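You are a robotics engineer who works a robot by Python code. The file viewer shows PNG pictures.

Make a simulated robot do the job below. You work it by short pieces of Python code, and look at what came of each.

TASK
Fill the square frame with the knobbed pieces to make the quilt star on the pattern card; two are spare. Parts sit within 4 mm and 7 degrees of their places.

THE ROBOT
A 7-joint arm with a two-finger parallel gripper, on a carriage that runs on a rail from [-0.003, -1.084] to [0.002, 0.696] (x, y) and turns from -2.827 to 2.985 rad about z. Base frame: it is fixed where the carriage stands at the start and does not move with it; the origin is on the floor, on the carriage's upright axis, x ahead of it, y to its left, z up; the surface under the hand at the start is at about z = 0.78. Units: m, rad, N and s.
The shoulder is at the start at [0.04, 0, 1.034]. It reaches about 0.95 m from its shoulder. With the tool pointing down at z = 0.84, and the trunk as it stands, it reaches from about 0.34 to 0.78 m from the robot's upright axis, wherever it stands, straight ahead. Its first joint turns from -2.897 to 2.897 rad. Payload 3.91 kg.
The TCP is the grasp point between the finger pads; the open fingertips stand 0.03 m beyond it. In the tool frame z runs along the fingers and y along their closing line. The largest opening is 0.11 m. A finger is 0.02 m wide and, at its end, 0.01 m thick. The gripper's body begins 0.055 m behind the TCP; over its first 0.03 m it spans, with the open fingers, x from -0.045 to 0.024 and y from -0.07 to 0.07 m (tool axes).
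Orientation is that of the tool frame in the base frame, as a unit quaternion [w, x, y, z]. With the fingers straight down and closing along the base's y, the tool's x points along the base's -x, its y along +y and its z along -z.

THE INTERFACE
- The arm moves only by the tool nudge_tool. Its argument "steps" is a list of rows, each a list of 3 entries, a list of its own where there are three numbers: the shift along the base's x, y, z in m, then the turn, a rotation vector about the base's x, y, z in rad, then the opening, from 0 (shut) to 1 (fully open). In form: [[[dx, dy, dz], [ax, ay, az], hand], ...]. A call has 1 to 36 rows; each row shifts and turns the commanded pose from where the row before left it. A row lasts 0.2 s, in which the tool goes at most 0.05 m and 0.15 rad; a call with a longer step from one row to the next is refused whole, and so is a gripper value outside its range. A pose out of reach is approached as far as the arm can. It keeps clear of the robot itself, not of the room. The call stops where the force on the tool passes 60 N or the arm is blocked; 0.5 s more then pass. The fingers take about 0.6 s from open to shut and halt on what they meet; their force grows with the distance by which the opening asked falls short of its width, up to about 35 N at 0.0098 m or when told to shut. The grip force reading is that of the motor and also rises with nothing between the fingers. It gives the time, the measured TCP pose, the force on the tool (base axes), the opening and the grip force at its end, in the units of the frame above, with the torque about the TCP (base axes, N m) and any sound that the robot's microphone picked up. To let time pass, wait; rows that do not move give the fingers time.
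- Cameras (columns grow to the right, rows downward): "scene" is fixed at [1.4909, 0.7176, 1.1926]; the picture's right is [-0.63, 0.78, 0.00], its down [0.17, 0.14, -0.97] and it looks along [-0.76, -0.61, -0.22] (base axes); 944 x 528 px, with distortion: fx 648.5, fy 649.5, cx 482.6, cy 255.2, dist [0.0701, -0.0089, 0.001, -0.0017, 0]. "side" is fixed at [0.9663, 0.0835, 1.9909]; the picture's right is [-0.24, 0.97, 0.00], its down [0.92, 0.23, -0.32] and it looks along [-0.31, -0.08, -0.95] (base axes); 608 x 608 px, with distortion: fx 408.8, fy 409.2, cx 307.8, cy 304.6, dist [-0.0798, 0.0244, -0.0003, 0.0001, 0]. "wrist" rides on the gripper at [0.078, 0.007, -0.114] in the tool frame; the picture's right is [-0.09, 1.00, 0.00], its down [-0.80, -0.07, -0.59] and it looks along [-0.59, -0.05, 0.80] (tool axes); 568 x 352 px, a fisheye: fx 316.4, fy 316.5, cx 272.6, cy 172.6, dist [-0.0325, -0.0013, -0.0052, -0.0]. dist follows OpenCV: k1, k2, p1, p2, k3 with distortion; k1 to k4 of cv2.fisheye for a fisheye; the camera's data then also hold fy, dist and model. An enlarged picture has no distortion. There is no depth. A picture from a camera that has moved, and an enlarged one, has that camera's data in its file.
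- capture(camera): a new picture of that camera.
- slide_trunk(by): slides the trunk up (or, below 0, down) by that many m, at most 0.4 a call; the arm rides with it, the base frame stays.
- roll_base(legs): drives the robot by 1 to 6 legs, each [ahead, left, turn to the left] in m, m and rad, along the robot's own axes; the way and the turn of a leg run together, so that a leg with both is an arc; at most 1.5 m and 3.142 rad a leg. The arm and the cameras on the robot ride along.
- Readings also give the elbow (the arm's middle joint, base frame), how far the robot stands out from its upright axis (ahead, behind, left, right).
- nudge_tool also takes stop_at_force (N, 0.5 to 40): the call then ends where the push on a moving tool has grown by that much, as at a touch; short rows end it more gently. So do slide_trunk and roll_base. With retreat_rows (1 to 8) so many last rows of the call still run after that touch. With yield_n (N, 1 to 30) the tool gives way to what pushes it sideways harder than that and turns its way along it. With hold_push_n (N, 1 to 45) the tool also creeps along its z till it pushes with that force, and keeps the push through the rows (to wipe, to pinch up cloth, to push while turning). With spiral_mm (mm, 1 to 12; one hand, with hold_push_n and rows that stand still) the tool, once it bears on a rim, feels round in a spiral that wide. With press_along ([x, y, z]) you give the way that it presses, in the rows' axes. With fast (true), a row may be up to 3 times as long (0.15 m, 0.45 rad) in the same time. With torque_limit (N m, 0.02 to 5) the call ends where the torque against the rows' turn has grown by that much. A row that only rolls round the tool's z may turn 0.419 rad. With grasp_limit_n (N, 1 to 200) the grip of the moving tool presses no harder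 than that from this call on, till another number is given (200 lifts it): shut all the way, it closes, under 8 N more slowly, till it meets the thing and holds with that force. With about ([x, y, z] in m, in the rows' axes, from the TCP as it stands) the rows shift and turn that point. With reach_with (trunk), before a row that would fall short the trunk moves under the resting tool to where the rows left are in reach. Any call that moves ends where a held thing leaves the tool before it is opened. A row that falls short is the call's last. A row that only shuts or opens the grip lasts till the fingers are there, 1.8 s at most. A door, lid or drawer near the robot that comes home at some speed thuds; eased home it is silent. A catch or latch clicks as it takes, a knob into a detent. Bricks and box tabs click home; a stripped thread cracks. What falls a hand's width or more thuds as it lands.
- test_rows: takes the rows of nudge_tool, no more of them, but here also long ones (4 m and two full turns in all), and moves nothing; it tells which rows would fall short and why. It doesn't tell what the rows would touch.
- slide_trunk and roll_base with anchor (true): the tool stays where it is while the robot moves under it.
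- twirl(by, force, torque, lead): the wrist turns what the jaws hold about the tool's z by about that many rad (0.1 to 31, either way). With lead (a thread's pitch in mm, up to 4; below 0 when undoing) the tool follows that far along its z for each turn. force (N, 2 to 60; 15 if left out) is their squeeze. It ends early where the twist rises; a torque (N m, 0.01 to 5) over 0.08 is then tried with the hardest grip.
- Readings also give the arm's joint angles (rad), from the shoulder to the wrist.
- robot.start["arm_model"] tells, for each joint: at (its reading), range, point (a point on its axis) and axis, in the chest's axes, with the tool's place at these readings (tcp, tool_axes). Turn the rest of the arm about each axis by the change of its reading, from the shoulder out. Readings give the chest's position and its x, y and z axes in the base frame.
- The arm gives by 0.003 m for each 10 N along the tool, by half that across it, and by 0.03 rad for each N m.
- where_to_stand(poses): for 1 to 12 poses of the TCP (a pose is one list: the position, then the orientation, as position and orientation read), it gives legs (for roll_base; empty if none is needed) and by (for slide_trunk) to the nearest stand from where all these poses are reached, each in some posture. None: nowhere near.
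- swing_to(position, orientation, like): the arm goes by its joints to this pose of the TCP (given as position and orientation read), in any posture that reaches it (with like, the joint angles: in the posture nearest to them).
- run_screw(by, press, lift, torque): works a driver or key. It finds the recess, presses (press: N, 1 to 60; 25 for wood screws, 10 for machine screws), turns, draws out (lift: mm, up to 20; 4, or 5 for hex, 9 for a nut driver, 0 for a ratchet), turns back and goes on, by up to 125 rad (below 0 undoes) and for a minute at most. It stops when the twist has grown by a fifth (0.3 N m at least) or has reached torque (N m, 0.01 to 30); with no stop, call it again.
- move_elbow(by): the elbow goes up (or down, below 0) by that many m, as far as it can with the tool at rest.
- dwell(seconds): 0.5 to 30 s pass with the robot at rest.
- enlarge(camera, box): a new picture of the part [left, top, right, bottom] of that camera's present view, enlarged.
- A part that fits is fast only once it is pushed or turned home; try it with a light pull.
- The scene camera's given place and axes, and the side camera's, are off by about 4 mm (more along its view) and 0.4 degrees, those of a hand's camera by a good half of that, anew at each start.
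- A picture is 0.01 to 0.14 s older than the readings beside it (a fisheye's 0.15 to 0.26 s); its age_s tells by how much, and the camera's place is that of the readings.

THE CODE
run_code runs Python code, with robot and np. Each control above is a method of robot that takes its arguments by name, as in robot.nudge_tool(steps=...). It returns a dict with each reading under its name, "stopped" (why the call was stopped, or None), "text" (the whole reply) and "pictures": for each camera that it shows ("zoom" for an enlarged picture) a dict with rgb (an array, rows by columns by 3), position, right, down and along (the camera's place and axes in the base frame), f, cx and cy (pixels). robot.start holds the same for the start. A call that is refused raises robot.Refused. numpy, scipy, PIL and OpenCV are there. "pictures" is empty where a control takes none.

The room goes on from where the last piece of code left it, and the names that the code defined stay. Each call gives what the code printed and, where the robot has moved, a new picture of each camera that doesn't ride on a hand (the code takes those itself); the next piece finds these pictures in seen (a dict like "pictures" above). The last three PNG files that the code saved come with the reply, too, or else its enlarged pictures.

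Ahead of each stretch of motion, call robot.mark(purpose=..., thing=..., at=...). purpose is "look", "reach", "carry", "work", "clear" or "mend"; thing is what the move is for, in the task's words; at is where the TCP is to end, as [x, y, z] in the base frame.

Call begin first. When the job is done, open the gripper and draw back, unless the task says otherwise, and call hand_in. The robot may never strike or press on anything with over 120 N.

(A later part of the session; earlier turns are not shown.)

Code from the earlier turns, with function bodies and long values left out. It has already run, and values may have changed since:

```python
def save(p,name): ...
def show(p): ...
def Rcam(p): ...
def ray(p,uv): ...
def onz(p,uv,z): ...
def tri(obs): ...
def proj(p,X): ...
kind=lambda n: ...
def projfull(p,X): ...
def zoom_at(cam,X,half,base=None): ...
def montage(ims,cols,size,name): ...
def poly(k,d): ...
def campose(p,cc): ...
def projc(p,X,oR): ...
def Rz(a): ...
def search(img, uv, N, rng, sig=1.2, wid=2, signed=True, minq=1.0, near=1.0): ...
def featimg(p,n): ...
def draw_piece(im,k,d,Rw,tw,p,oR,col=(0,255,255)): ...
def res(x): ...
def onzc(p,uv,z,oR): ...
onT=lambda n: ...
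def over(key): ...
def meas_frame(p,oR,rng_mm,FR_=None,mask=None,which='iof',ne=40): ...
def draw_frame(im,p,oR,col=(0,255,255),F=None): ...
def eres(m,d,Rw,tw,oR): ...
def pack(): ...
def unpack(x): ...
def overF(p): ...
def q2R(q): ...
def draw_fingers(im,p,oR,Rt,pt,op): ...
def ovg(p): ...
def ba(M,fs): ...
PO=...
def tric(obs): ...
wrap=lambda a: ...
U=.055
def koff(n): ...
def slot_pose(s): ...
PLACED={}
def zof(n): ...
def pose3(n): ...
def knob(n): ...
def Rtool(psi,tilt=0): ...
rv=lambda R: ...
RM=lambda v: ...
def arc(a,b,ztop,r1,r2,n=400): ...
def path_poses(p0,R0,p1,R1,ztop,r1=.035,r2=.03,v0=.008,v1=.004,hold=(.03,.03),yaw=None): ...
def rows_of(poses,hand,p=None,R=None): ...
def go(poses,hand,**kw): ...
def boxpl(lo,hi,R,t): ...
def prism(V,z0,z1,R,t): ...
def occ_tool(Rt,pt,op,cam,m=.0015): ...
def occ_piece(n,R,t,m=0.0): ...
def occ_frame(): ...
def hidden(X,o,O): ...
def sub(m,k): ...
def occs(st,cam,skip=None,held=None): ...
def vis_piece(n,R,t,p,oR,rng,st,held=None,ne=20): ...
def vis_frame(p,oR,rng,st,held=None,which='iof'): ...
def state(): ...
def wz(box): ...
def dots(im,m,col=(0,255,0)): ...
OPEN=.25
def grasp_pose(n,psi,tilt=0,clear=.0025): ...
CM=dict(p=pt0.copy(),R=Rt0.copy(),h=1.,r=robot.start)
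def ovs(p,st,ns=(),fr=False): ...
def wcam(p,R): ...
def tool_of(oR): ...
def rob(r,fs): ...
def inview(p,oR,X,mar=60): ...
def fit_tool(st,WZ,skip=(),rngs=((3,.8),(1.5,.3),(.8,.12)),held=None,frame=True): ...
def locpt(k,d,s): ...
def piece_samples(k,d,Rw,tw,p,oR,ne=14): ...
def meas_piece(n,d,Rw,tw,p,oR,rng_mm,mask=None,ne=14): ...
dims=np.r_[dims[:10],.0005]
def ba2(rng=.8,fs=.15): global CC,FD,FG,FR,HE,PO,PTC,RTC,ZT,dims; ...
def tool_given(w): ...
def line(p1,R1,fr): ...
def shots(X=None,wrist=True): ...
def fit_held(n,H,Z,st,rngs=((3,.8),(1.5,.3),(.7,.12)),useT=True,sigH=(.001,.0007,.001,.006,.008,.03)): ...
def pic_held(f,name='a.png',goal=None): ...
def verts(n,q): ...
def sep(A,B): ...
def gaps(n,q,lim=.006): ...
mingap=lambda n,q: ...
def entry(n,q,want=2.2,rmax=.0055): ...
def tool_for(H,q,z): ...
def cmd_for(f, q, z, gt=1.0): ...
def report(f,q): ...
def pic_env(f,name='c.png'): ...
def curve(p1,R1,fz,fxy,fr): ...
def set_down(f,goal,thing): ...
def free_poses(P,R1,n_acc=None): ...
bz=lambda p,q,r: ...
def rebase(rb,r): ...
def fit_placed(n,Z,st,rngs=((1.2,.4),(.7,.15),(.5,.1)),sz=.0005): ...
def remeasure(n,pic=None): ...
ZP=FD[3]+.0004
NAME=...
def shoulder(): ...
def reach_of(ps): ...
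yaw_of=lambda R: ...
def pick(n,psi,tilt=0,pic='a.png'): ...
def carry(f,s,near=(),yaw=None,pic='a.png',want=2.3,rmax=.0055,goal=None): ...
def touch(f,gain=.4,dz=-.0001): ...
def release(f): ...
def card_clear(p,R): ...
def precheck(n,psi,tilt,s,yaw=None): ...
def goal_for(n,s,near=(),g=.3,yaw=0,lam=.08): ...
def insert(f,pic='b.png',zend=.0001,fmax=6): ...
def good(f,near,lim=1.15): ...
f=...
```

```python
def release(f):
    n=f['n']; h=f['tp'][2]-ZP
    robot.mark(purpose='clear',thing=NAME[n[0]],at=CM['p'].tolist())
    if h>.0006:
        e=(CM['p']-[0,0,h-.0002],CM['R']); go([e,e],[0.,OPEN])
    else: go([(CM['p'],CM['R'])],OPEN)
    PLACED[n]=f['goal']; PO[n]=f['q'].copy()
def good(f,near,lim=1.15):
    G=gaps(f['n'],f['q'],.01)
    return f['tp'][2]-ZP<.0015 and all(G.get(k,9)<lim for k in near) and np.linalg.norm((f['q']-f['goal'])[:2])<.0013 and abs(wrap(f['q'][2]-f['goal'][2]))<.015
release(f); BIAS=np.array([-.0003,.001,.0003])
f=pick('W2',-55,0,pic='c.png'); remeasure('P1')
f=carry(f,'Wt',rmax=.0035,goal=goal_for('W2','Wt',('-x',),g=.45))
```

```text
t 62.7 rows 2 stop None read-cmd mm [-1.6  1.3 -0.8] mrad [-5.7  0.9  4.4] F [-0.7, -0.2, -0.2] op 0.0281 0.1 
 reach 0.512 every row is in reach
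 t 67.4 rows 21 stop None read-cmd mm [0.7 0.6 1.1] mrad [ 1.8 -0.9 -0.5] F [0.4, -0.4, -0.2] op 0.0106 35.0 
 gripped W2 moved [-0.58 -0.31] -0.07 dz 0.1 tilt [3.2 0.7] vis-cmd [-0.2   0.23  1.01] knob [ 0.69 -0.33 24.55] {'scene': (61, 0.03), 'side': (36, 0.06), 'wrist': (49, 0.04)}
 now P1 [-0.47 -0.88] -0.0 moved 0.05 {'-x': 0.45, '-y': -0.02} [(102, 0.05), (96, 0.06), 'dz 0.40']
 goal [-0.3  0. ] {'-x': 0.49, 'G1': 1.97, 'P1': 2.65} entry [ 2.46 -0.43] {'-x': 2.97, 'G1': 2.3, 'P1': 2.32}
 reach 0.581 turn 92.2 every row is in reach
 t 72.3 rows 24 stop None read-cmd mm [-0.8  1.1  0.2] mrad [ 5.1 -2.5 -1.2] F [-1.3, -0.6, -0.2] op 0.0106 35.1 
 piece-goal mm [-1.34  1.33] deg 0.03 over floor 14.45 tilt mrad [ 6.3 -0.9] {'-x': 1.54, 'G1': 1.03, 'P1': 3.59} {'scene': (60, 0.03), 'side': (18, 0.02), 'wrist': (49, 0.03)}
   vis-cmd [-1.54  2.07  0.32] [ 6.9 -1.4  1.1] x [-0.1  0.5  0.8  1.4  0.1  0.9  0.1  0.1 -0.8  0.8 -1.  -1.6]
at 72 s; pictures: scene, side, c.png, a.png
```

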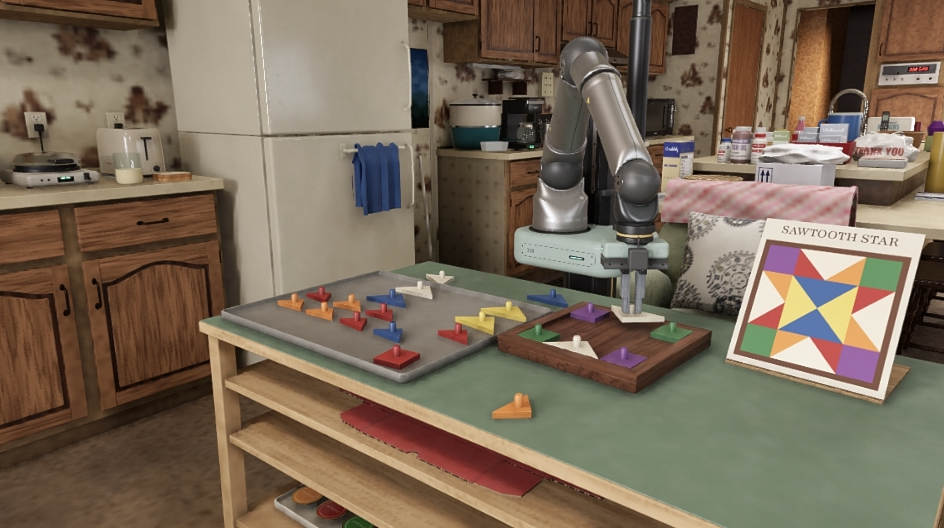

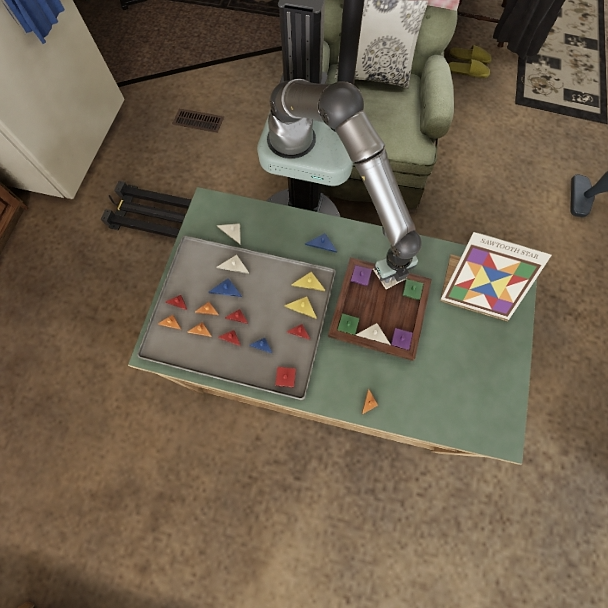

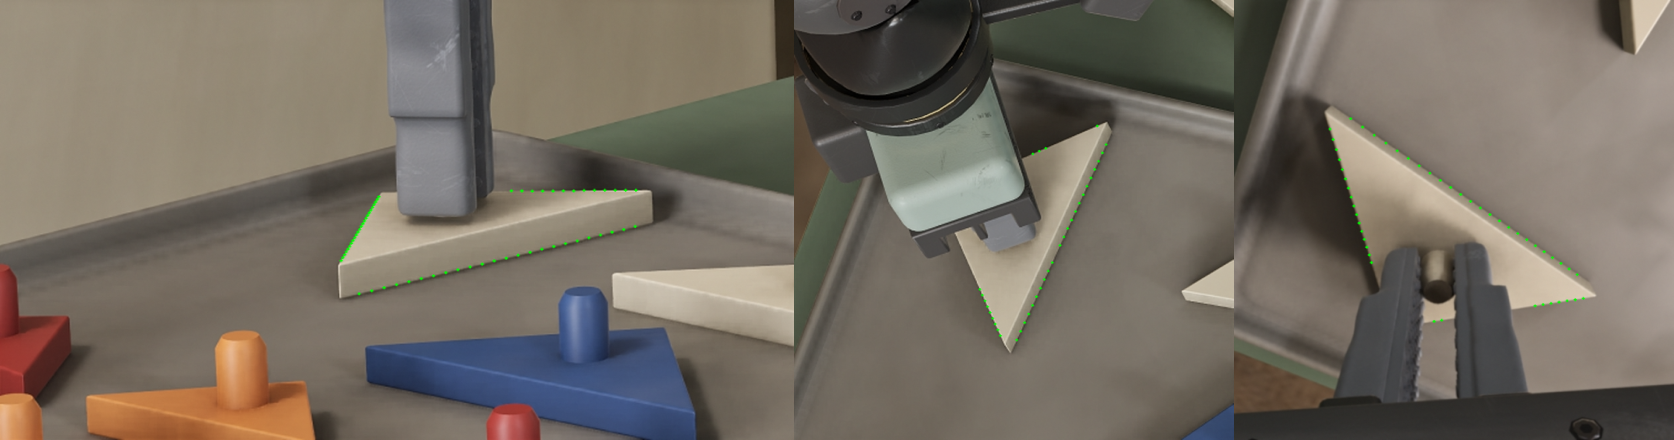

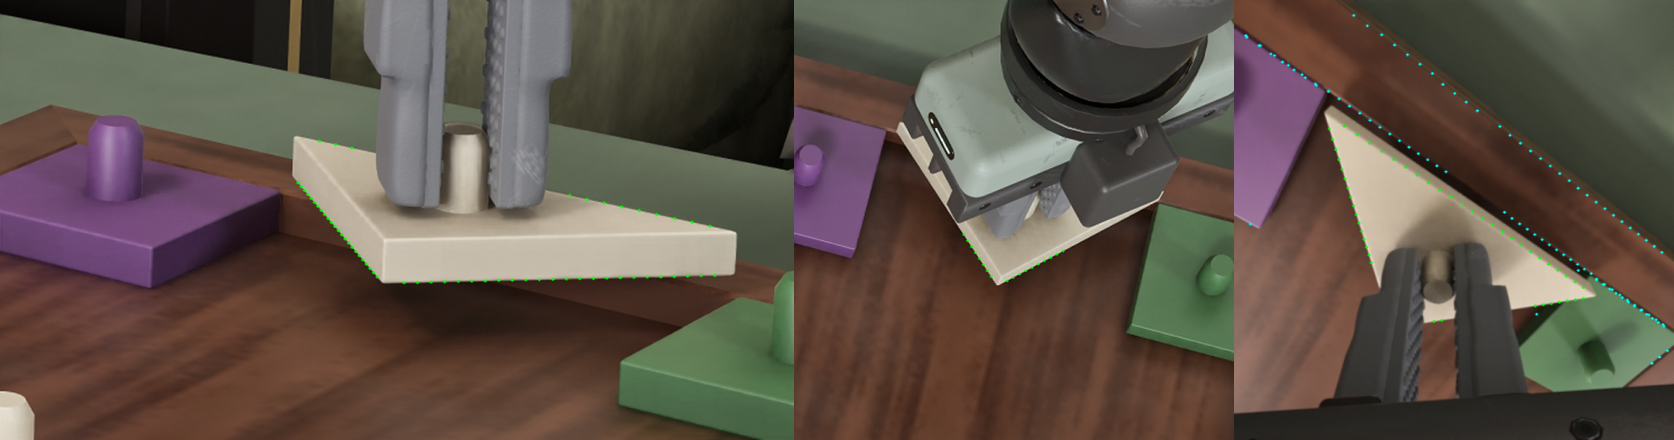

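```python
BF=np.array([-.0004,.0011,.0006])
def insert(f,pic='b.png',zend=.0001,fmax=6,blend=.5):
    n,goal,ent=f['n'],f['goal'],f['ent']; q=f['q'].copy(); q[2]=goal[2]+wrap(q[2]-goal[2])
    gl=goal.copy(); en=ent.copy()
    e=goal[2]-q[2]+.7*rv(f['R']@CM['R'].T)[2]; gl[2]=en[2]=q[2]+e
    z0=f['tp'][2]; zt=ZP+dims[3]; z1=ZP+zend
    assert z0>zt+.0015
    W=[(q+(en-q)*.7,zt+(z0-zt)*.72),(en,zt+(z0-zt)*.3),(en,zt-.0013),(en+(gl-en)*.3,zt-.0042),(en+(gl-en)*.7,zt-.0066),(gl,z1+.001),(gl,z1)]
    b=f['p']-CM['p']; ps=[cmd_for(f,a,z,gt=0) for a,z in W]; ps=[(p+blend*(b-BF),R) for p,R in ps]
    r=go(ps+[ps[-1]]*2,0.,stop_at_force=fmax)
    if r['stopped']:
        print(r['text']); CM['p']=np.array(r['position'])-BF
    g=fit_held(n,f['H'],shots(),state())
    if r['stopped']: CM['p']=g['p']-BF
    report(g,goal); g['goal'],g['ent']=goal,ent; g['stopped']=r['stopped']; print('   mean force',r.get('mean force'))
    if pic: pic_held(g,pic)
    return g
f=insert(f)
if good(f,('-x',)):
    release(f)
    f=pick('W3',-35,0,pic=None); remeasure('W2')
    f=carry(f,'Wr',rmax=.0035,goal=goal_for('W3','Wr',('+y',),g=.45))
```

```text
t 74.3 rows 9 stop None read-cmd mm [-0.3  2.2 -0.3] mrad [ 3.2 -3.2 -1.4] F [0.5, 0.5, -0.5] op 0.0106 34.9 
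 piece-goal mm [-0.56  0.21] deg -0.07 over floor 0.63 tilt mrad [10.  -4.2] {'-x': -0.14, 'G1': 1.85, 'P1': 2.85} {'scene': (53, 0.04), 'side': (18, 0.13), 'wrist': (42, 0.03)}
   vis-cmd [-1.66  1.77  0.66] [ 7.5 -2.1 -0.4] x [ 0.   1.4 -0.4  1.7 -0.   0.4 -0.1 -0.1  0.1 -0.8 -3.9  0.4]
   mean force [-0.07, 0.08, -0.3]
 t 74.9 rows 1 stop None read-cmd mm [-0.3  2.2 -0.3] mrad [ 5.1 -2.5 -1.4] F [0.8, -0.2, 0.6] op 0.0281 0.0 
 reach 0.578 every row is in reach
 t 79.3 rows 20 stop None read-cmd mm [-0.6  1.9  3.8] mrad [ 1.3 -2.5  1.5] F [-0.1, -0.3, -0.1] op 0.0109 34.9 
 gripped W3 moved [-0.53 -0.59] -0.04 dz 0.33 tilt [-1.   3.5] vis-cmd [-0.84  0.32  2.45] knob [ 0.03  0.02 25.73] {'scene': (62, 0.04), 'side': (32, 0.05), 'wrist': (40, 0.09)}
 now W2 [-0.56  0.02] 0.01 moved 0.35 {'-x': 0.22, 'G1': 1.96, 'P1': 2.65} [(74, 0.03), (72, 0.04), 'dz 0.42']
 goal [0.  0.3] {'+y': 0.49, 'P2': 2.03, 'G1': 1.97} entry [-0.07 -1.5 ] {'+y': 1.99, 'P2': 2.03, 'G1': 1.97}
 reach 0.701 turn 84.1 every row is in reach
 t 83.8 rows 22 stop None read-cmd mm [0.3 1.7 2.2] mrad [ 2.7 -1.   2.5] F [-0.1, -0.5, 0.2] op 0.0109 34.3 
 piece-goal mm [-0.68  1.07] deg 0.14 over floor 14.86 tilt mrad [-5.2 -1.9] {'+y': 0.82, 'P2': 2.81, 'G1': 1.2} {'scene': (59, 0.03), 'side': (19, 0.03), 'wrist': (40, 0.03)}
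   vis-cmd [-1.12  2.07  1.54] [0.3 2.8 1. ] x [-1.   1.   0.2 -0.5  2.5 -0.  -0.2 -0.2  0.1  0.2 -2.1  0.5]
at 84 s; pictures: scene, side, b.png, a.png
```

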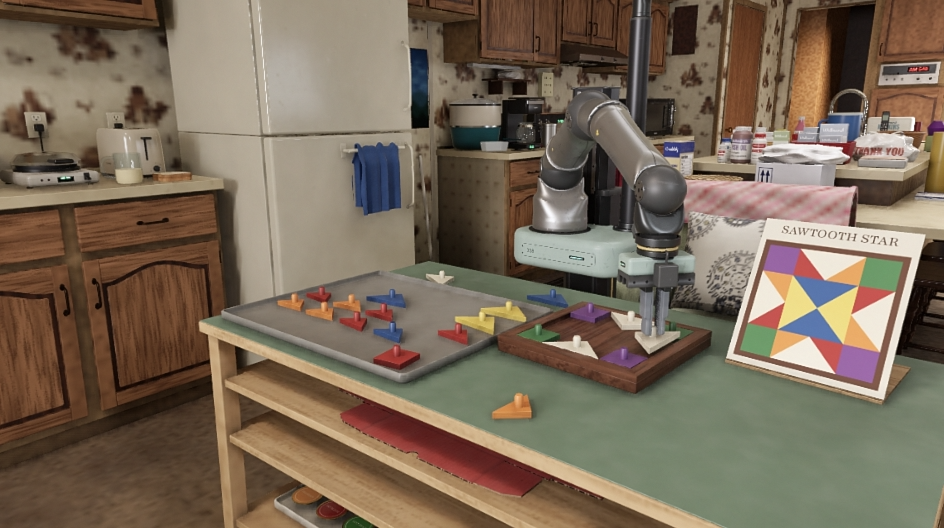

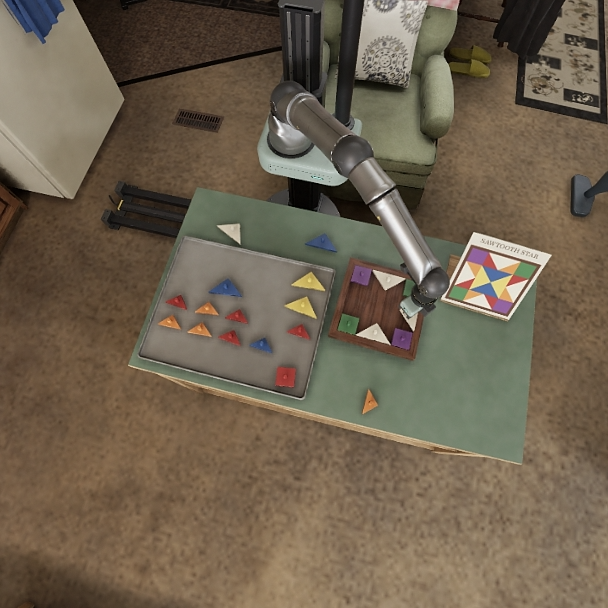

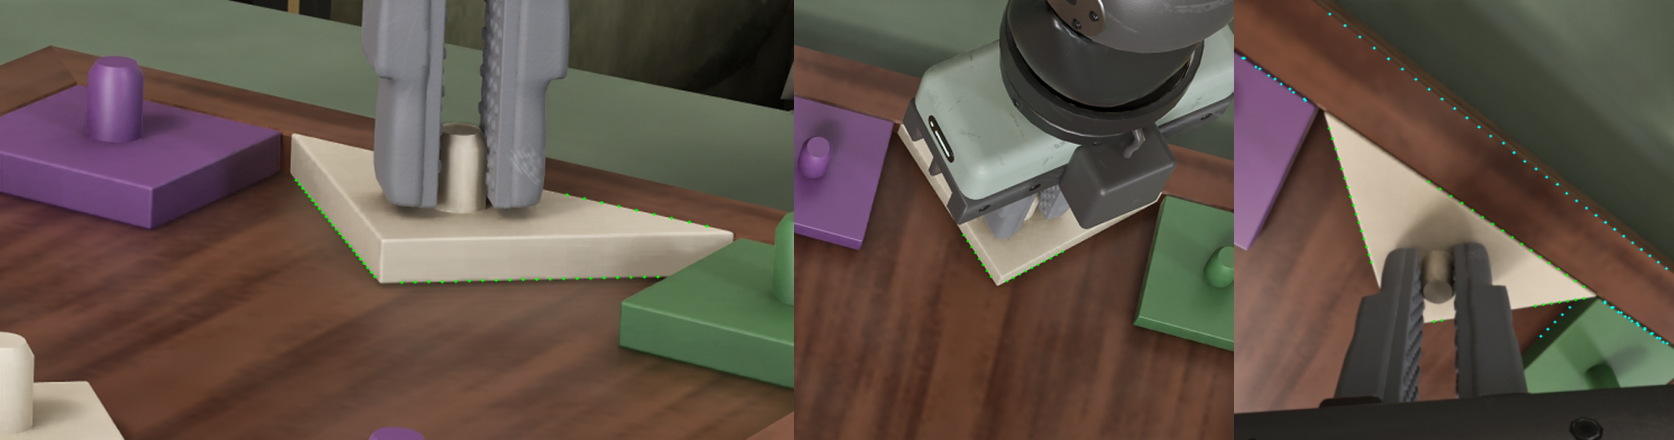

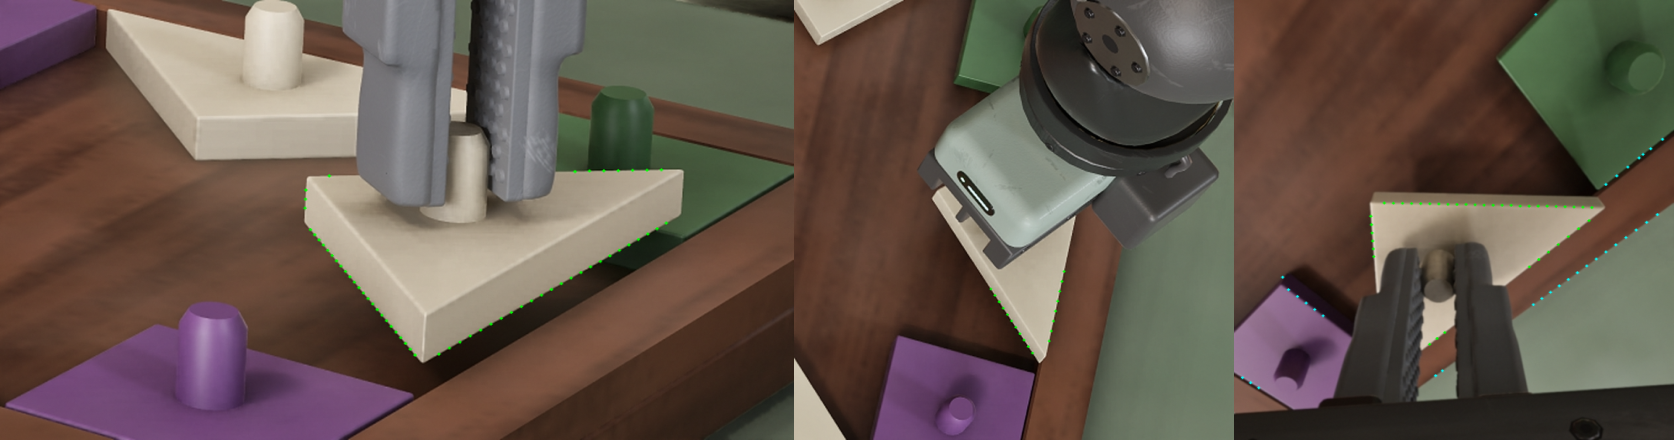

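```python
BF=np.array([-.001,.0016,.001]); f['ent']=f['ent']+[0,-.0007,0]
f=insert(f,blend=.4)
if good(f,('+y',)):
    release(f); BIAS=np.array([-.0006,.0006,.0012])
    f=pick('W1',40,0,pic=None); remeasure('W3'); BIAS=BF.copy()
    f=carry(f,'Wl',rmax=.0035,goal=goal_for('W1','Wl',('-y',),g=.45))
```

```text
t 85.8 rows 9 stop None read-cmd mm [-0.8  1.8  3.1] mrad [1.8 0.8 4.3] F [-0.8, -0.5, 0.7] op 0.0109 35.3 
 piece-goal mm [-0.46  0.34] deg 0.1 over floor 0.53 tilt mrad [-3.1 -2.3] {'+y': 0.08, 'P2': 2.54, 'G1': 1.47} {'scene': (27, 0.01), 'side': (19, 0.04), 'wrist': (40, 0.04)}
   vis-cmd [-1.49  2.15  1.36] [2.1 2.4 2.9] x [-0.7 -0.2 -1.   0.6  1.6  0.2  0.   0.   0.  -0.2 -0.2  0.8]
   mean force [0.0, -0.23, -0.32]
 t 86.4 rows 1 stop None read-cmd mm [-0.8  1.8  3.1] mrad [1.8 0.8 4.3] F [0.0, 0.8, 0.0] op 0.0279 0.0 
 reach 0.701 every row is in reach
 t 91.5 rows 23 stop None read-cmd mm [-0.9  1.1  1.8] mrad [0.  0.  2.3] F [-0.1, 0.4, -0.3] op 0.0111 35.3 
 gripped W1 moved [-0.57  0.28] 0.05 dz 0.1 tilt [3.6 2.7] vis-cmd [-0.88  1.05  1.25] knob [ 0.31  0.01 23.86] {'scene': (40, 0.06), 'side': (47, 0.02), 'wrist': (42, 0.04)}
 now W3 [-0.12  0.82] 0.02 moved 0.39 {'+y': -0.05, 'P2': 2.18, 'G1': 1.83} [(46, 0.03), (49, 0.02), 'dz 0.46']
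 goal [ 0.  -0.3] {'-y': 0.49, 'G2': 2.29, 'P1': 2.2} entry [0.08 1.75] {'-y': 2.24, 'G2': 2.3, 'P1': 2.2}
 reach 0.587 turn -66.2 every row is in reach
 t 95.6 rows 20 stop None read-cmd mm [ 0.3  1.7 -0.6] mrad [0.  0.  5.4] F [0.3, -0.2, 0.0] op 0.0111 35.1 
 piece-goal mm [ 0.08 -0.64] deg -0.02 over floor 12.24 tilt mrad [ 5.  -2.4] {'-y': 1.59, 'G2': 2.19, 'P1': 2.31} {'scene': (46, 0.05), 'side': (28, 0.06), 'wrist': (42, 0.13)}
   vis-cmd [-0.75  1.03 -0.43] [0.3 1.  5.4] x [-0.2  1.4 -0.1 -0.8  1.8  1.1  0.1 -0.1  0.   0.1  0.2  3.1]
at 96 s; pictures: scene, side, b.png, a.png
```

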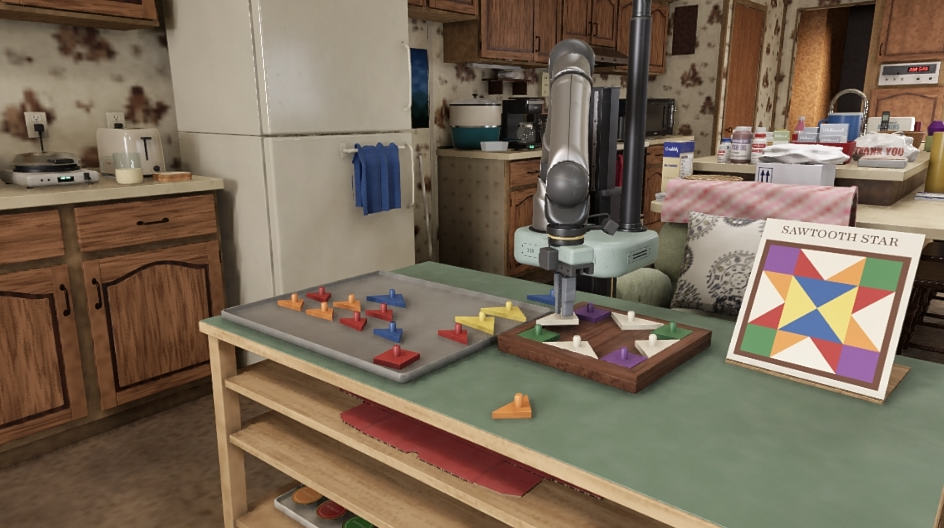

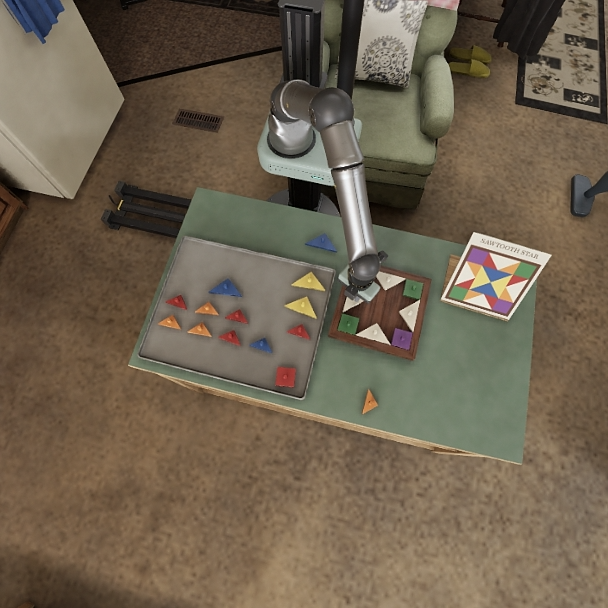

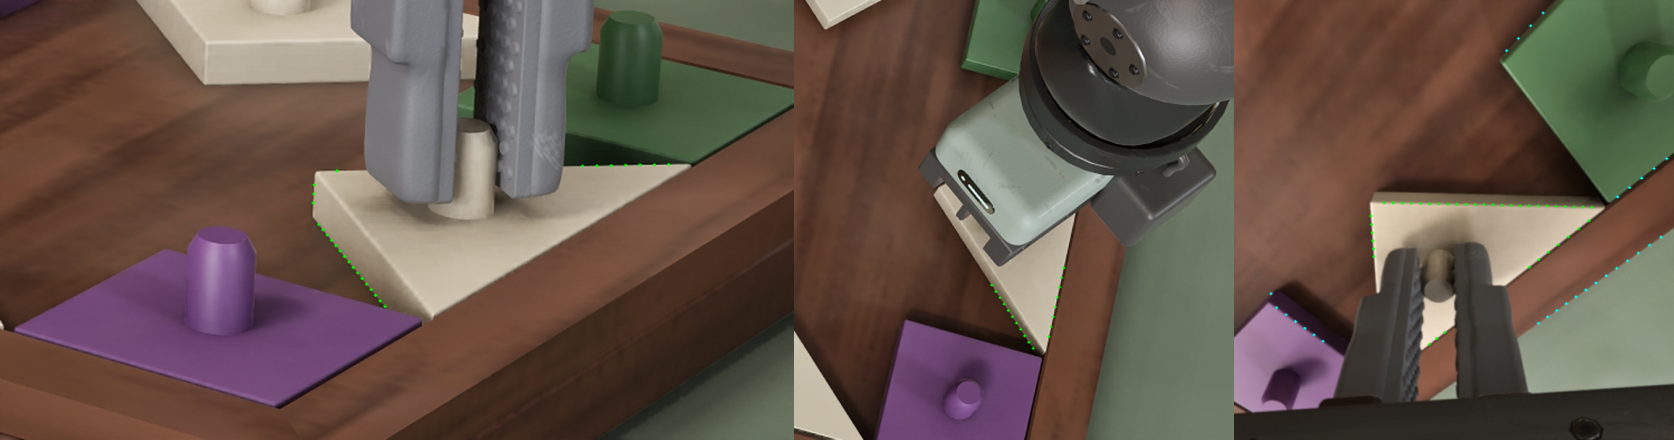

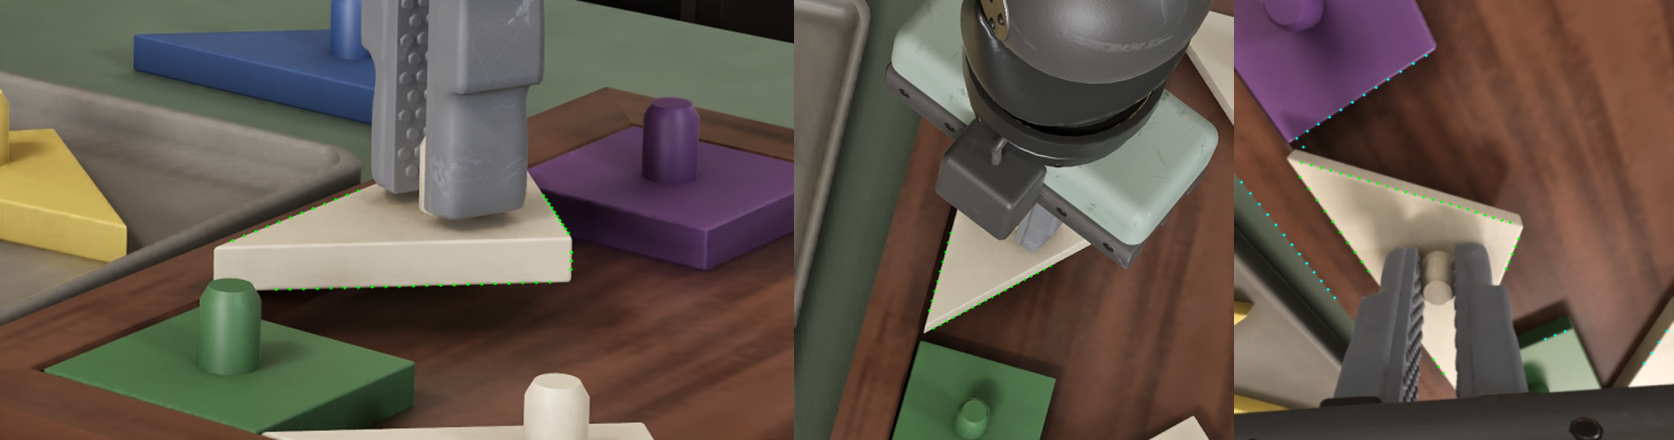

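```python
f=insert(f,blend=.15)
def nominal(s):
    global U
    U=.0546; q=slot_pose(s); U=.055; return q
if good(f,('-y',)):
    release(f); BIAS=np.array([-.0005,.0007,.0008])
    f=pick('R1',-85,0,pic='c.png'); remeasure('W1')
    PLAN=[('R1','Rt',('P1','W2'),-85),('O3','Ol',('P1','W1'),30),('R3','Rl',('G2','W1'),90),('O2','Ob',('G2','W4'),-25),('R2','Rr',('G1','W3'),-15),('O1','Or',('P2','W3'),-80),('R4','Rb',('P2','W4'),40),('O4','Ot',('G1','W2'),20)]
    for n,s,near,psi in PLAN:
        g=goal_for(n,s,near,g=.6,lam=.15); e=entry(n,g,2.3,.006)
        print(n,s,((g-nominal(s))[:2]*1000).round(1),gaps(n,g),((e-g)[:2]*1000).round(1),gaps(n,e)); precheck(n,psi,18 if n=='O4' else 0,s)
```

```text
t 97.6 rows 9 stop None read-cmd mm [-0.4  3.2  1. ] mrad [0.  0.  1.3] F [0.6, 0.0, -0.6] op 0.0111 34.6 
 piece-goal mm [0.12 0.72] deg 0.05 over floor 1.32 tilt mrad [ 4.6 -5.9] {'-y': 1.17, 'G2': 2.19, 'P1': 2.3} {'scene': (38, 0.05), 'side': (27, 0.05), 'wrist': (42, 0.1)}
   vis-cmd [-0.67  1.81  0.48] [0.2 0.9 1.4] x [-0.7  2.1  0.3 -1.3  1.4  0.5 -0.   0.  -0.1 -1.2 -3.2 -1.1]
   mean force [-0.41, -0.24, -0.41]
at 98 s; pictures: scene, side, b.png
```

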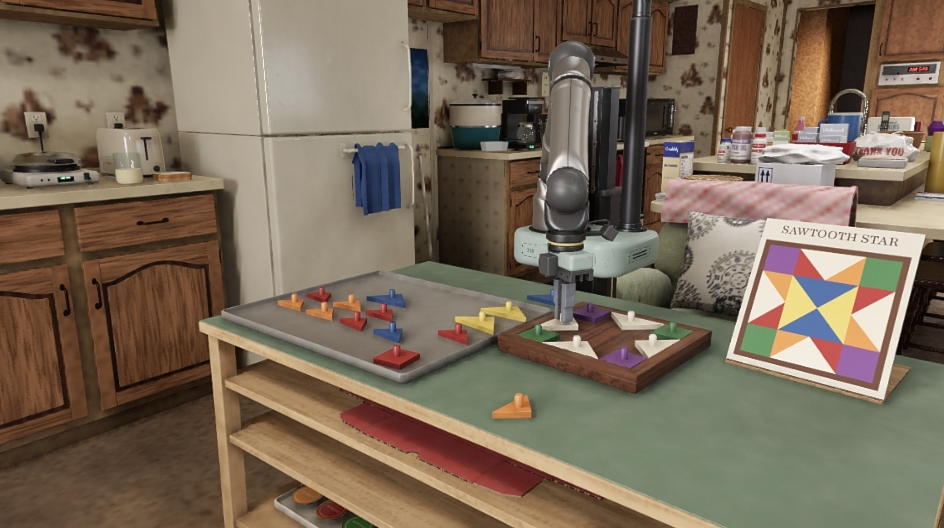

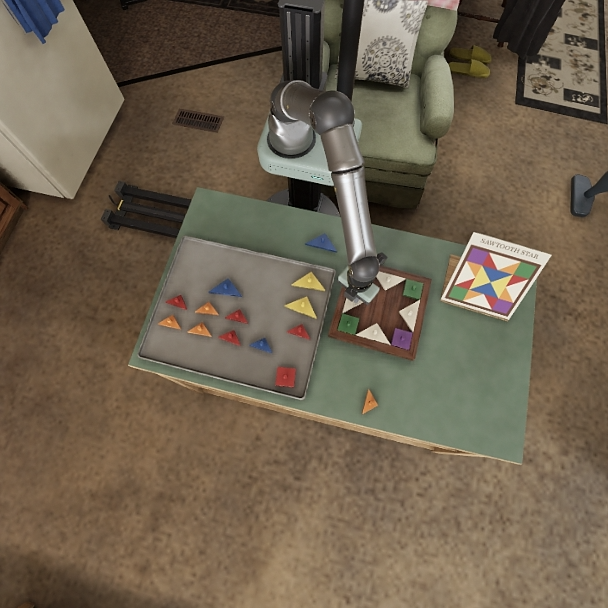

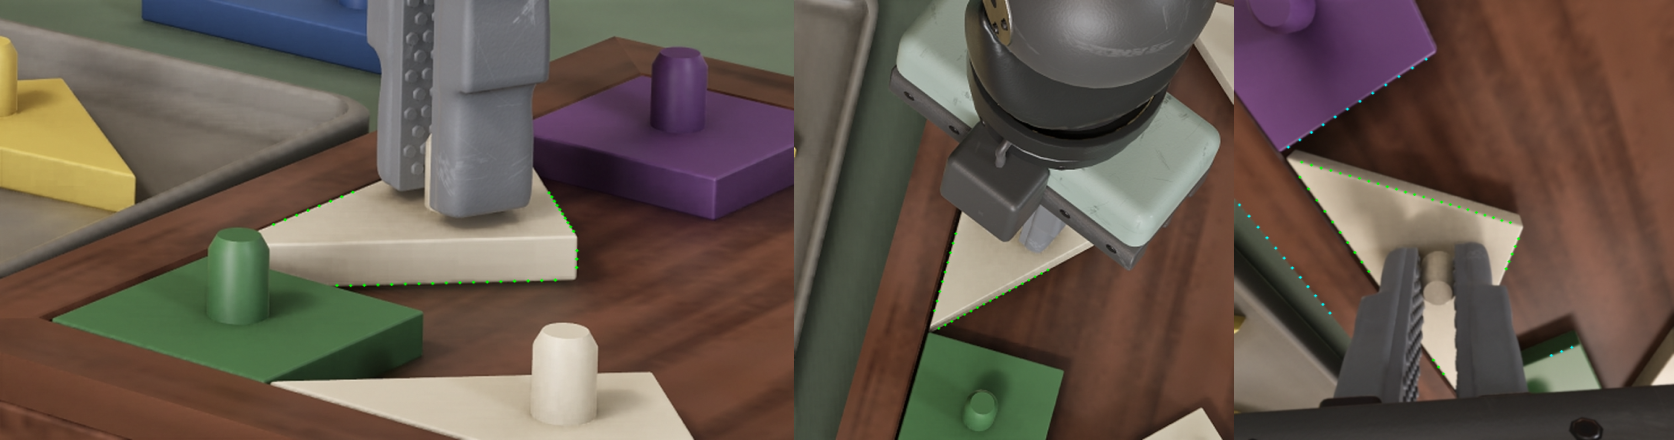

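```python
def release(f,gain=.6):
    n=f['n']; h=f['tp'][2]-ZP; e=(f['goal']-f['q'])[:2]
    robot.mark(purpose='clear',thing=NAME[n[0]],at=CM['p'].tolist())
    if h>.0006 or np.linalg.norm(e)>.0008:
        e=(CM['p']+np.r_[gain*e,-max(0,h-.0002)],CM['R']); go([e,e,e],[0.,0.,OPEN])
    else: go([(CM['p'],CM['R'])],OPEN)
    PLACED[n]=f['goal']; PO[n]=f['q'].copy()
release(f); BIAS=np.array([-.0005,.0007,.0008])
f=pick('R1',-85,0,pic='c.png'); remeasure('W1')
PLAN=[('R1','Rt',('P1','W2'),-85),('O3','Ol',('P1','W1'),30),('R3','Rl',('G2','W1'),90),('O2','Ob',('G2','W4'),-25),('R2','Rr',('G1','W3'),-15),('O1','Or',('P2','W3'),-80),('R4','Rb',('P2','W4'),40),('O4','Ot',('G1','W2'),20)]
for n,s,near,psi in PLAN:
    g=goal_for(n,s,near,g=.6,lam=.15); e=entry(n,g,2.3,.006)
    print(n,s,((g-nominal(s))[:2]*1000).round(1),gaps(n,g),((e-g)[:2]*1000).round(1),gaps(n,e)); precheck(n,psi,18 if n=='O4' else 0,s)
```

```text
t 98.9 rows 3 stop None read-cmd mm [ 0.   3.5 -0.3] mrad [0.  0.  1.3] F [-0.1, 1.3, 0.3] op 0.028 0.0 
 reach 0.656 every row is in reach
 t 103.5 rows 21 stop None read-cmd mm [0.2 2.  0.8] mrad [-1.5  1.4  4.7] F [0.5, 0.8, -0.7] op 0.011 34.8 
 gripped R1 moved [0.86 0.28] -0.45 dz 0.64 tilt [ 2.1 -3.1] vis-cmd [0.25 2.   0.66] knob [-1.02  0.06 23.16] {'scene': (42, 0.05), 'side': (29, 0.08), 'wrist': (28, 0.06)}
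 now W1 [0.14 0.31] 0.13 moved 0.11 {'-y': 0.99, 'G2': 2.14, 'P1': 2.35} [(64, 0.03), (72, 0.02), 'dz 0.32']
R1 Rt [-1.5 -1. ] {'-x': 0.48, 'P1': 1.21, 'W2': 1.19} [2.8 1. ] {'-x': 3.25, 'P1': 2.36, 'W2': 2.34}
R1 Rt psi_p 53.0 reach 0.655 0.561 card 0.155
O3 Ol [-1.  -1.2] {'-y': 0.72, 'P1': 0.81, 'W1': 0.74} [1.8 3.9] {'-y': 4.65, 'P1': 2.44, 'W1': 2.36}
O3 Ol psi_p -22.0 reach 0.698 0.564 card 0.187
R3 Rl [ 1.1 -1.1] {'-y': 0.89, 'G2': 0.77, 'W1': 0.73} [-1.5  4. ] {'-y': 4.81, 'G2': 2.42, 'W1': 2.36}
R3 Rl psi_p -41.0 reach 0.689 0.625 card 0.2
O2 Ob [ 0.4 -0.4] {'+x': 1.55, 'W4': 0.58, 'G2': 0.63} [-4.1  1.9] {'+x': 5.7, 'W4': 2.3, 'G2': 2.36}
O2 Ob psi_p 16.0 reach 0.72 0.67 card 0.216
R2 Rr [-0.5  1.5] {'+y': 0.46, 'G1': 0.86, 'W3': 0.89} [ 1.3 -3.5] {'+y': 3.92, 'G1': 2.29, 'W3': 2.32}
R2 Rr psi_p 27.0 reach 0.621 0.663 card 0.073
O1 Or [0.5 1.5] {'+y': 0.44, 'P2': 1.0, 'W3': 1.04} [-1.5 -3.2] {'+y': 3.68, 'P2': 2.34, 'W3': 2.38}
O1 Or psi_p 45.0 reach 0.631 0.717 card 0.127
R4 Rb [1.4 0.4] {'+x': 0.56, 'W4': 0.83, 'P2': 0.83} [-3.8 -1.4] {'+x': 4.25, 'W4': 2.38, 'P2': 2.37}
R4 Rb psi_p -3.0 reach 0.649 0.719 card 0.158
O4 Ot [-1.4  0.7] {'-x': 0.53, 'G1': 0.89, 'W2': 0.97} [ 3.4 -1.6] {'-x': 4.0, 'G1': 2.33, 'W2': 2.4}
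O4 Ot psi_p -24.0 reach 0.825 0.599 card 0.052
at 104 s; pictures: scene, side, c.png
```

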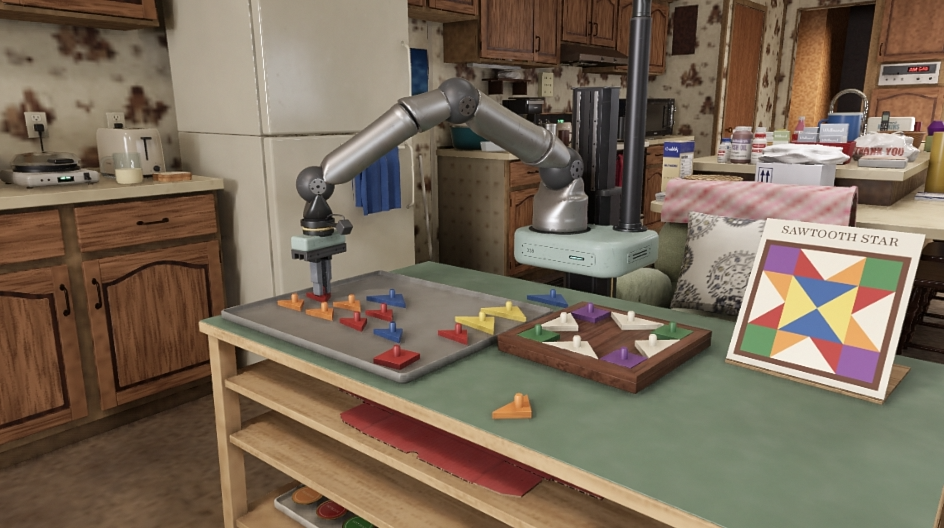

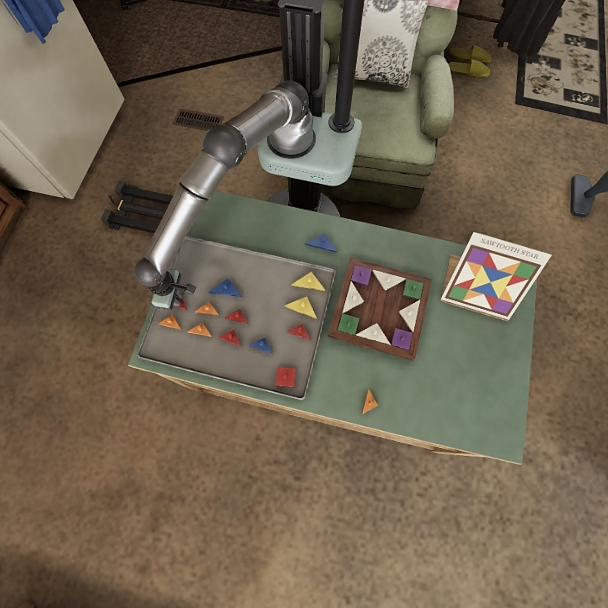

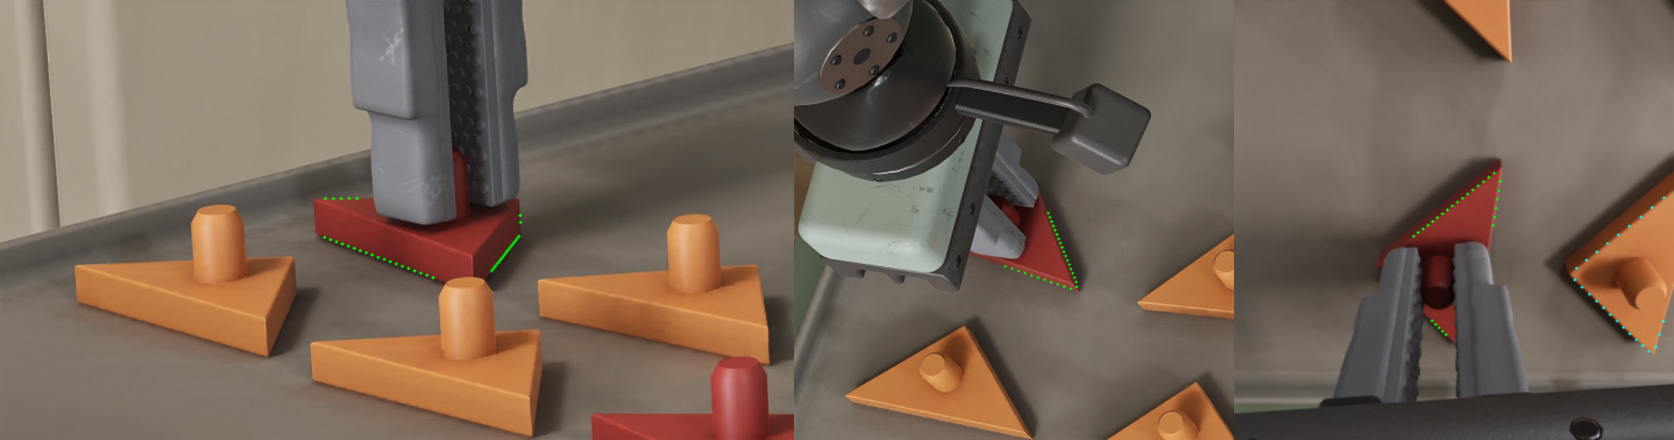

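```python
_gp=grasp_pose
def grasp_pose(n,psi,tilt=0): return _gp(n,psi,tilt,.003)
def upd(f,k=.4):
    global BIAS,BF
    BIAS=BIAS+k*(f['p']-CM['p']-BIAS); BF=BIAS.copy()
BIAS=np.array([-.0007,.0018,.0005]); BF=BIAS.copy()
n,s,near,psi=PLAN[0]
f=carry(f,s,rmax=.006,goal=goal_for(n,s,near,g=.6,lam=.15)); pic_env(f)
```

```text
goal [-1.  -0.7] {'-x': 0.48, 'P1': 1.21, 'W2': 1.19} entry [2.82 1.03] {'-x': 3.25, 'P1': 2.36, 'W2': 2.34}
 reach 0.656 turn 138.1 every row is in reach
 t 109.4 rows 29 stop None read-cmd mm [-1.1  3.5  0.6] mrad [ 4.5  4.5 -2.4] F [0.0, 0.2, -0.8] op 0.011 34.8 
 piece-goal mm [-0.39  0.95] deg -0.24 over floor 13.8 tilt mrad [ 9.3 10. ] {'-x': 2.75, 'P1': 3.23, 'W2': 1.22} {'scene': (37, 0.02), 'side': (19, 0.04), 'wrist': (32, 0.04)}
   vis-cmd [-1.14  2.61  0.63] [ 6.1  4.2 -0.6] x [ 0.8  1.  -0.5  1.5  1.4  3.3 -0.  -0.2  0.   1.1 -1.3 -1.7]
at 109 s; pictures: scene, side, a.png, c.png
```

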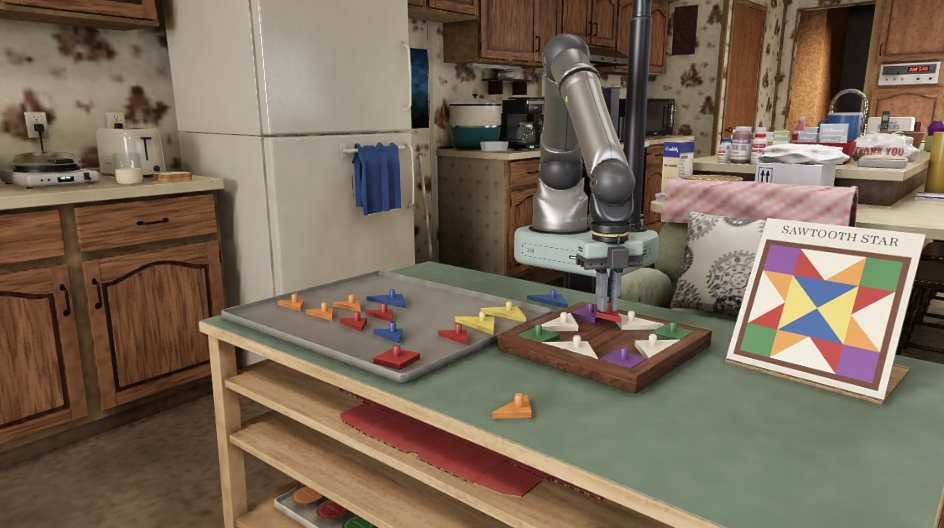

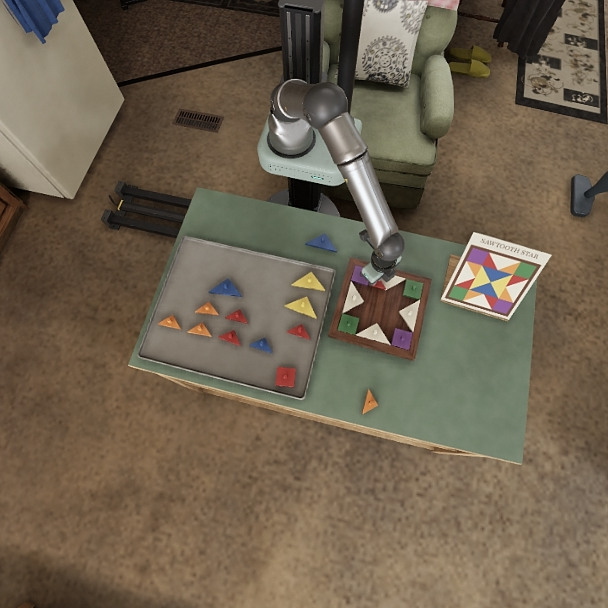

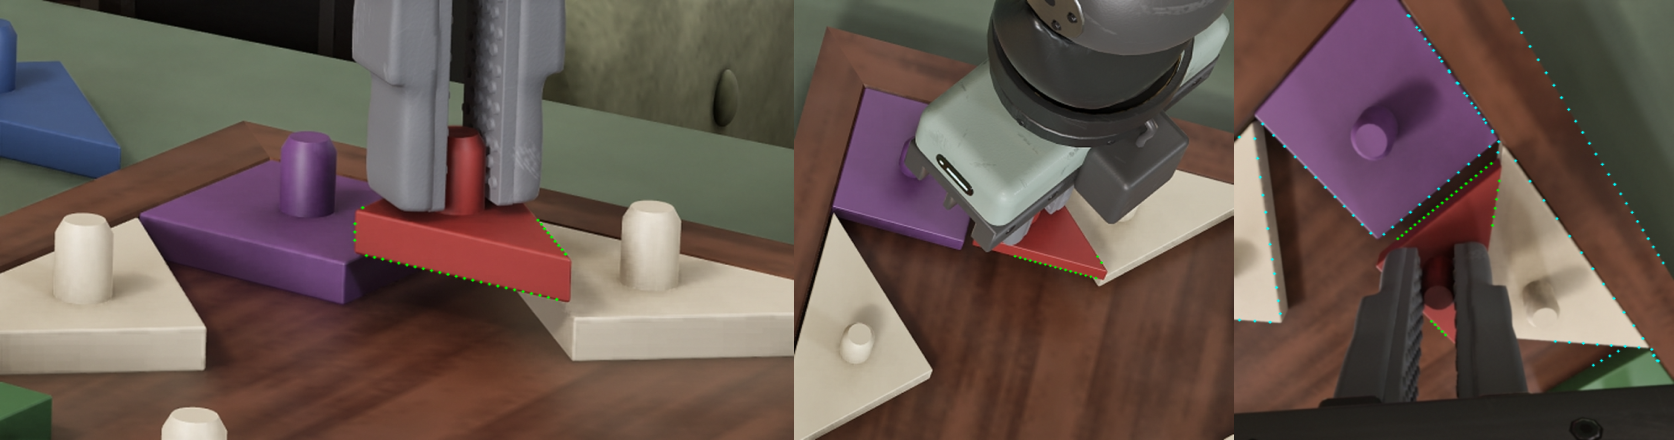

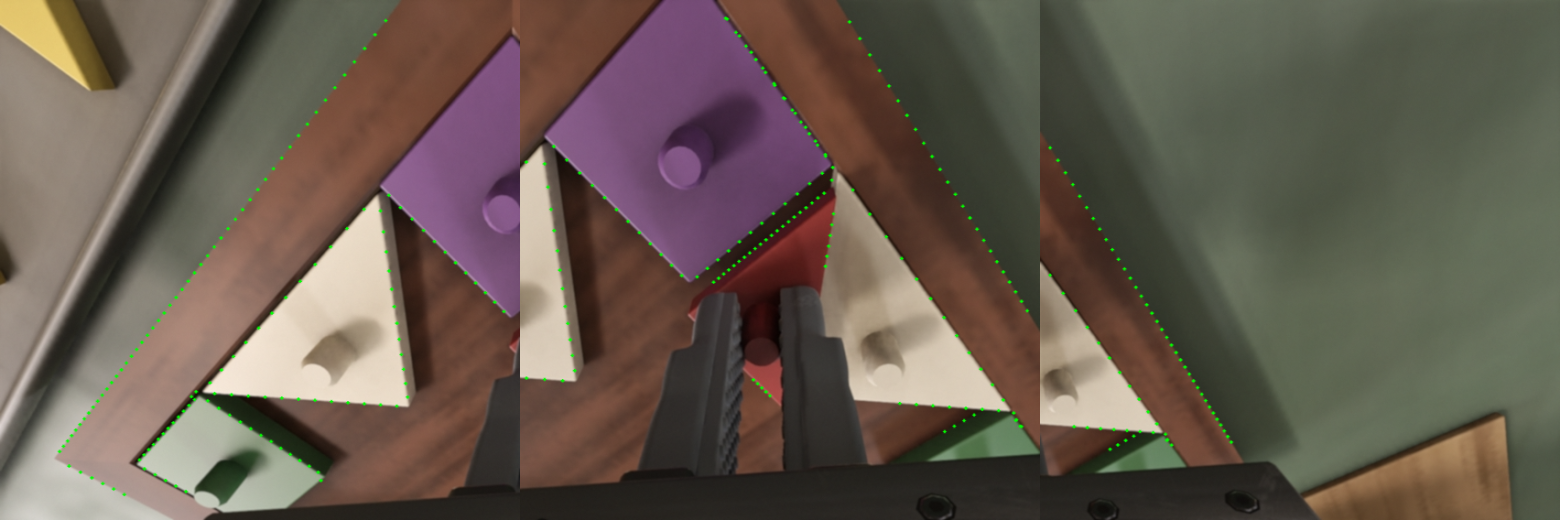

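```python
def advance(i):
    # seat the held piece; if it measures well, let go and bring PLAN[i] over its place
    global f
    f=insert(f,blend=.2); upd(f)
    if not good(f,()): print('CHECK'); return False
    prev=f['n']; release(f); n,s,near,psi=PLAN[i]
    f=pick(n,psi,0,pic=None); upd(f,.2); remeasure(prev,'c.png')
    for k,v in gaps(prev,PO[prev],.0008).items():
        if k in PLACED: remeasure(k)
    f=carry(f,s,rmax=.006,goal=goal_for(n,s,near,g=.6,lam=.15)); return True
advance(1)
```

```text
t 111.4 rows 9 stop None read-cmd mm [-0.9  2.8  1.8] mrad [-3.6 -1.8  2.8] F [0.1, -0.4, 0.2] op 0.011 34.8 
 piece-goal mm [-0.06 -0.15] deg 0.04 over floor 0.74 tilt mrad [2.  3.9] {'-x': 0.45, 'P1': 1.03, 'W2': 1.25} {'scene': (37, 0.03), 'side': (19, 0.04), 'wrist': (11, 0.08)}
   vis-cmd [-1.28  2.57  0.87] [-2.8 -0.1  4. ] x [-0.1  0.5  0.2  1.3  1.1 -0.  -0.1  0.  -0.   0.5 -2.4  3.5]
   mean force [0.21, 0.04, -0.19]
 t 112.0 rows 1 stop None read-cmd mm [-0.9  2.8  1.8] mrad [-3.6 -1.8  2.8] F [-0.5, -0.4, -0.1] op 0.0279 0.1 
 reach 0.699 every row is in reach
 t 116.7 rows 21 stop None read-cmd mm [0.9 2.9 0.8] mrad [-2.4  1.4  6.6] F [-0.4, -0.1, 1.3] op 0.0109 34.6 
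 gripped O3 moved [ 0.29 -0.45] -0.2 dz 0.2 tilt [-8.7 -2.3] vis-cmd [0.72 2.83 0.64] knob [ 1.67 -0.12 24.23] {'scene': (55, 0.04), 'side': (18, 0.12), 'wrist': (30, 0.07)}
 now R1 [-0.96 -0.86] 0.36 moved 0.1 {'-x': 0.65, 'P1': 0.83, 'W2': 1.12} [(70, 0.05), (72, 0.03), 'dz 0.32']
 goal [-0.7 -0.7] {'-y': 0.72, 'P1': 0.81, 'W1': 0.74, 'R1': 1.05} entry [1.8  3.85] {'-y': 4.65, 'P1': 2.44, 'W1': 2.36, 'R1': 2.67}
 reach 0.699 turn -51.7 every row is in reach
 t 121.0 rows 21 stop None read-cmd mm [-0.8  3.5  1.9] mrad [-2.   0.4 -0.1] F [0.1, 0.0, -0.2] op 0.0109 35.0 
 piece-goal mm [-1.22  0.39] deg -0.24 over floor 14.79 tilt mrad [-7.6  1. ] {'-y': 5.06, 'P1': 1.05, 'W1': 3.32, 'R1': 1.5} {'scene': (51, 0.02), 'side': (25, 0.04), 'wrist': (30, 0.12)}
   vis-cmd [-1.7   2.76  1.5 ] [ 0.1  1.4 -0.4] x [ 0.3  0.8 -0.6  1.5  1.4  0.4  0.  -0.1 -0.2 -0.2 -3.5 -2.1]
at 121 s; pictures: scene, side, b.png, c.png, a.png
```

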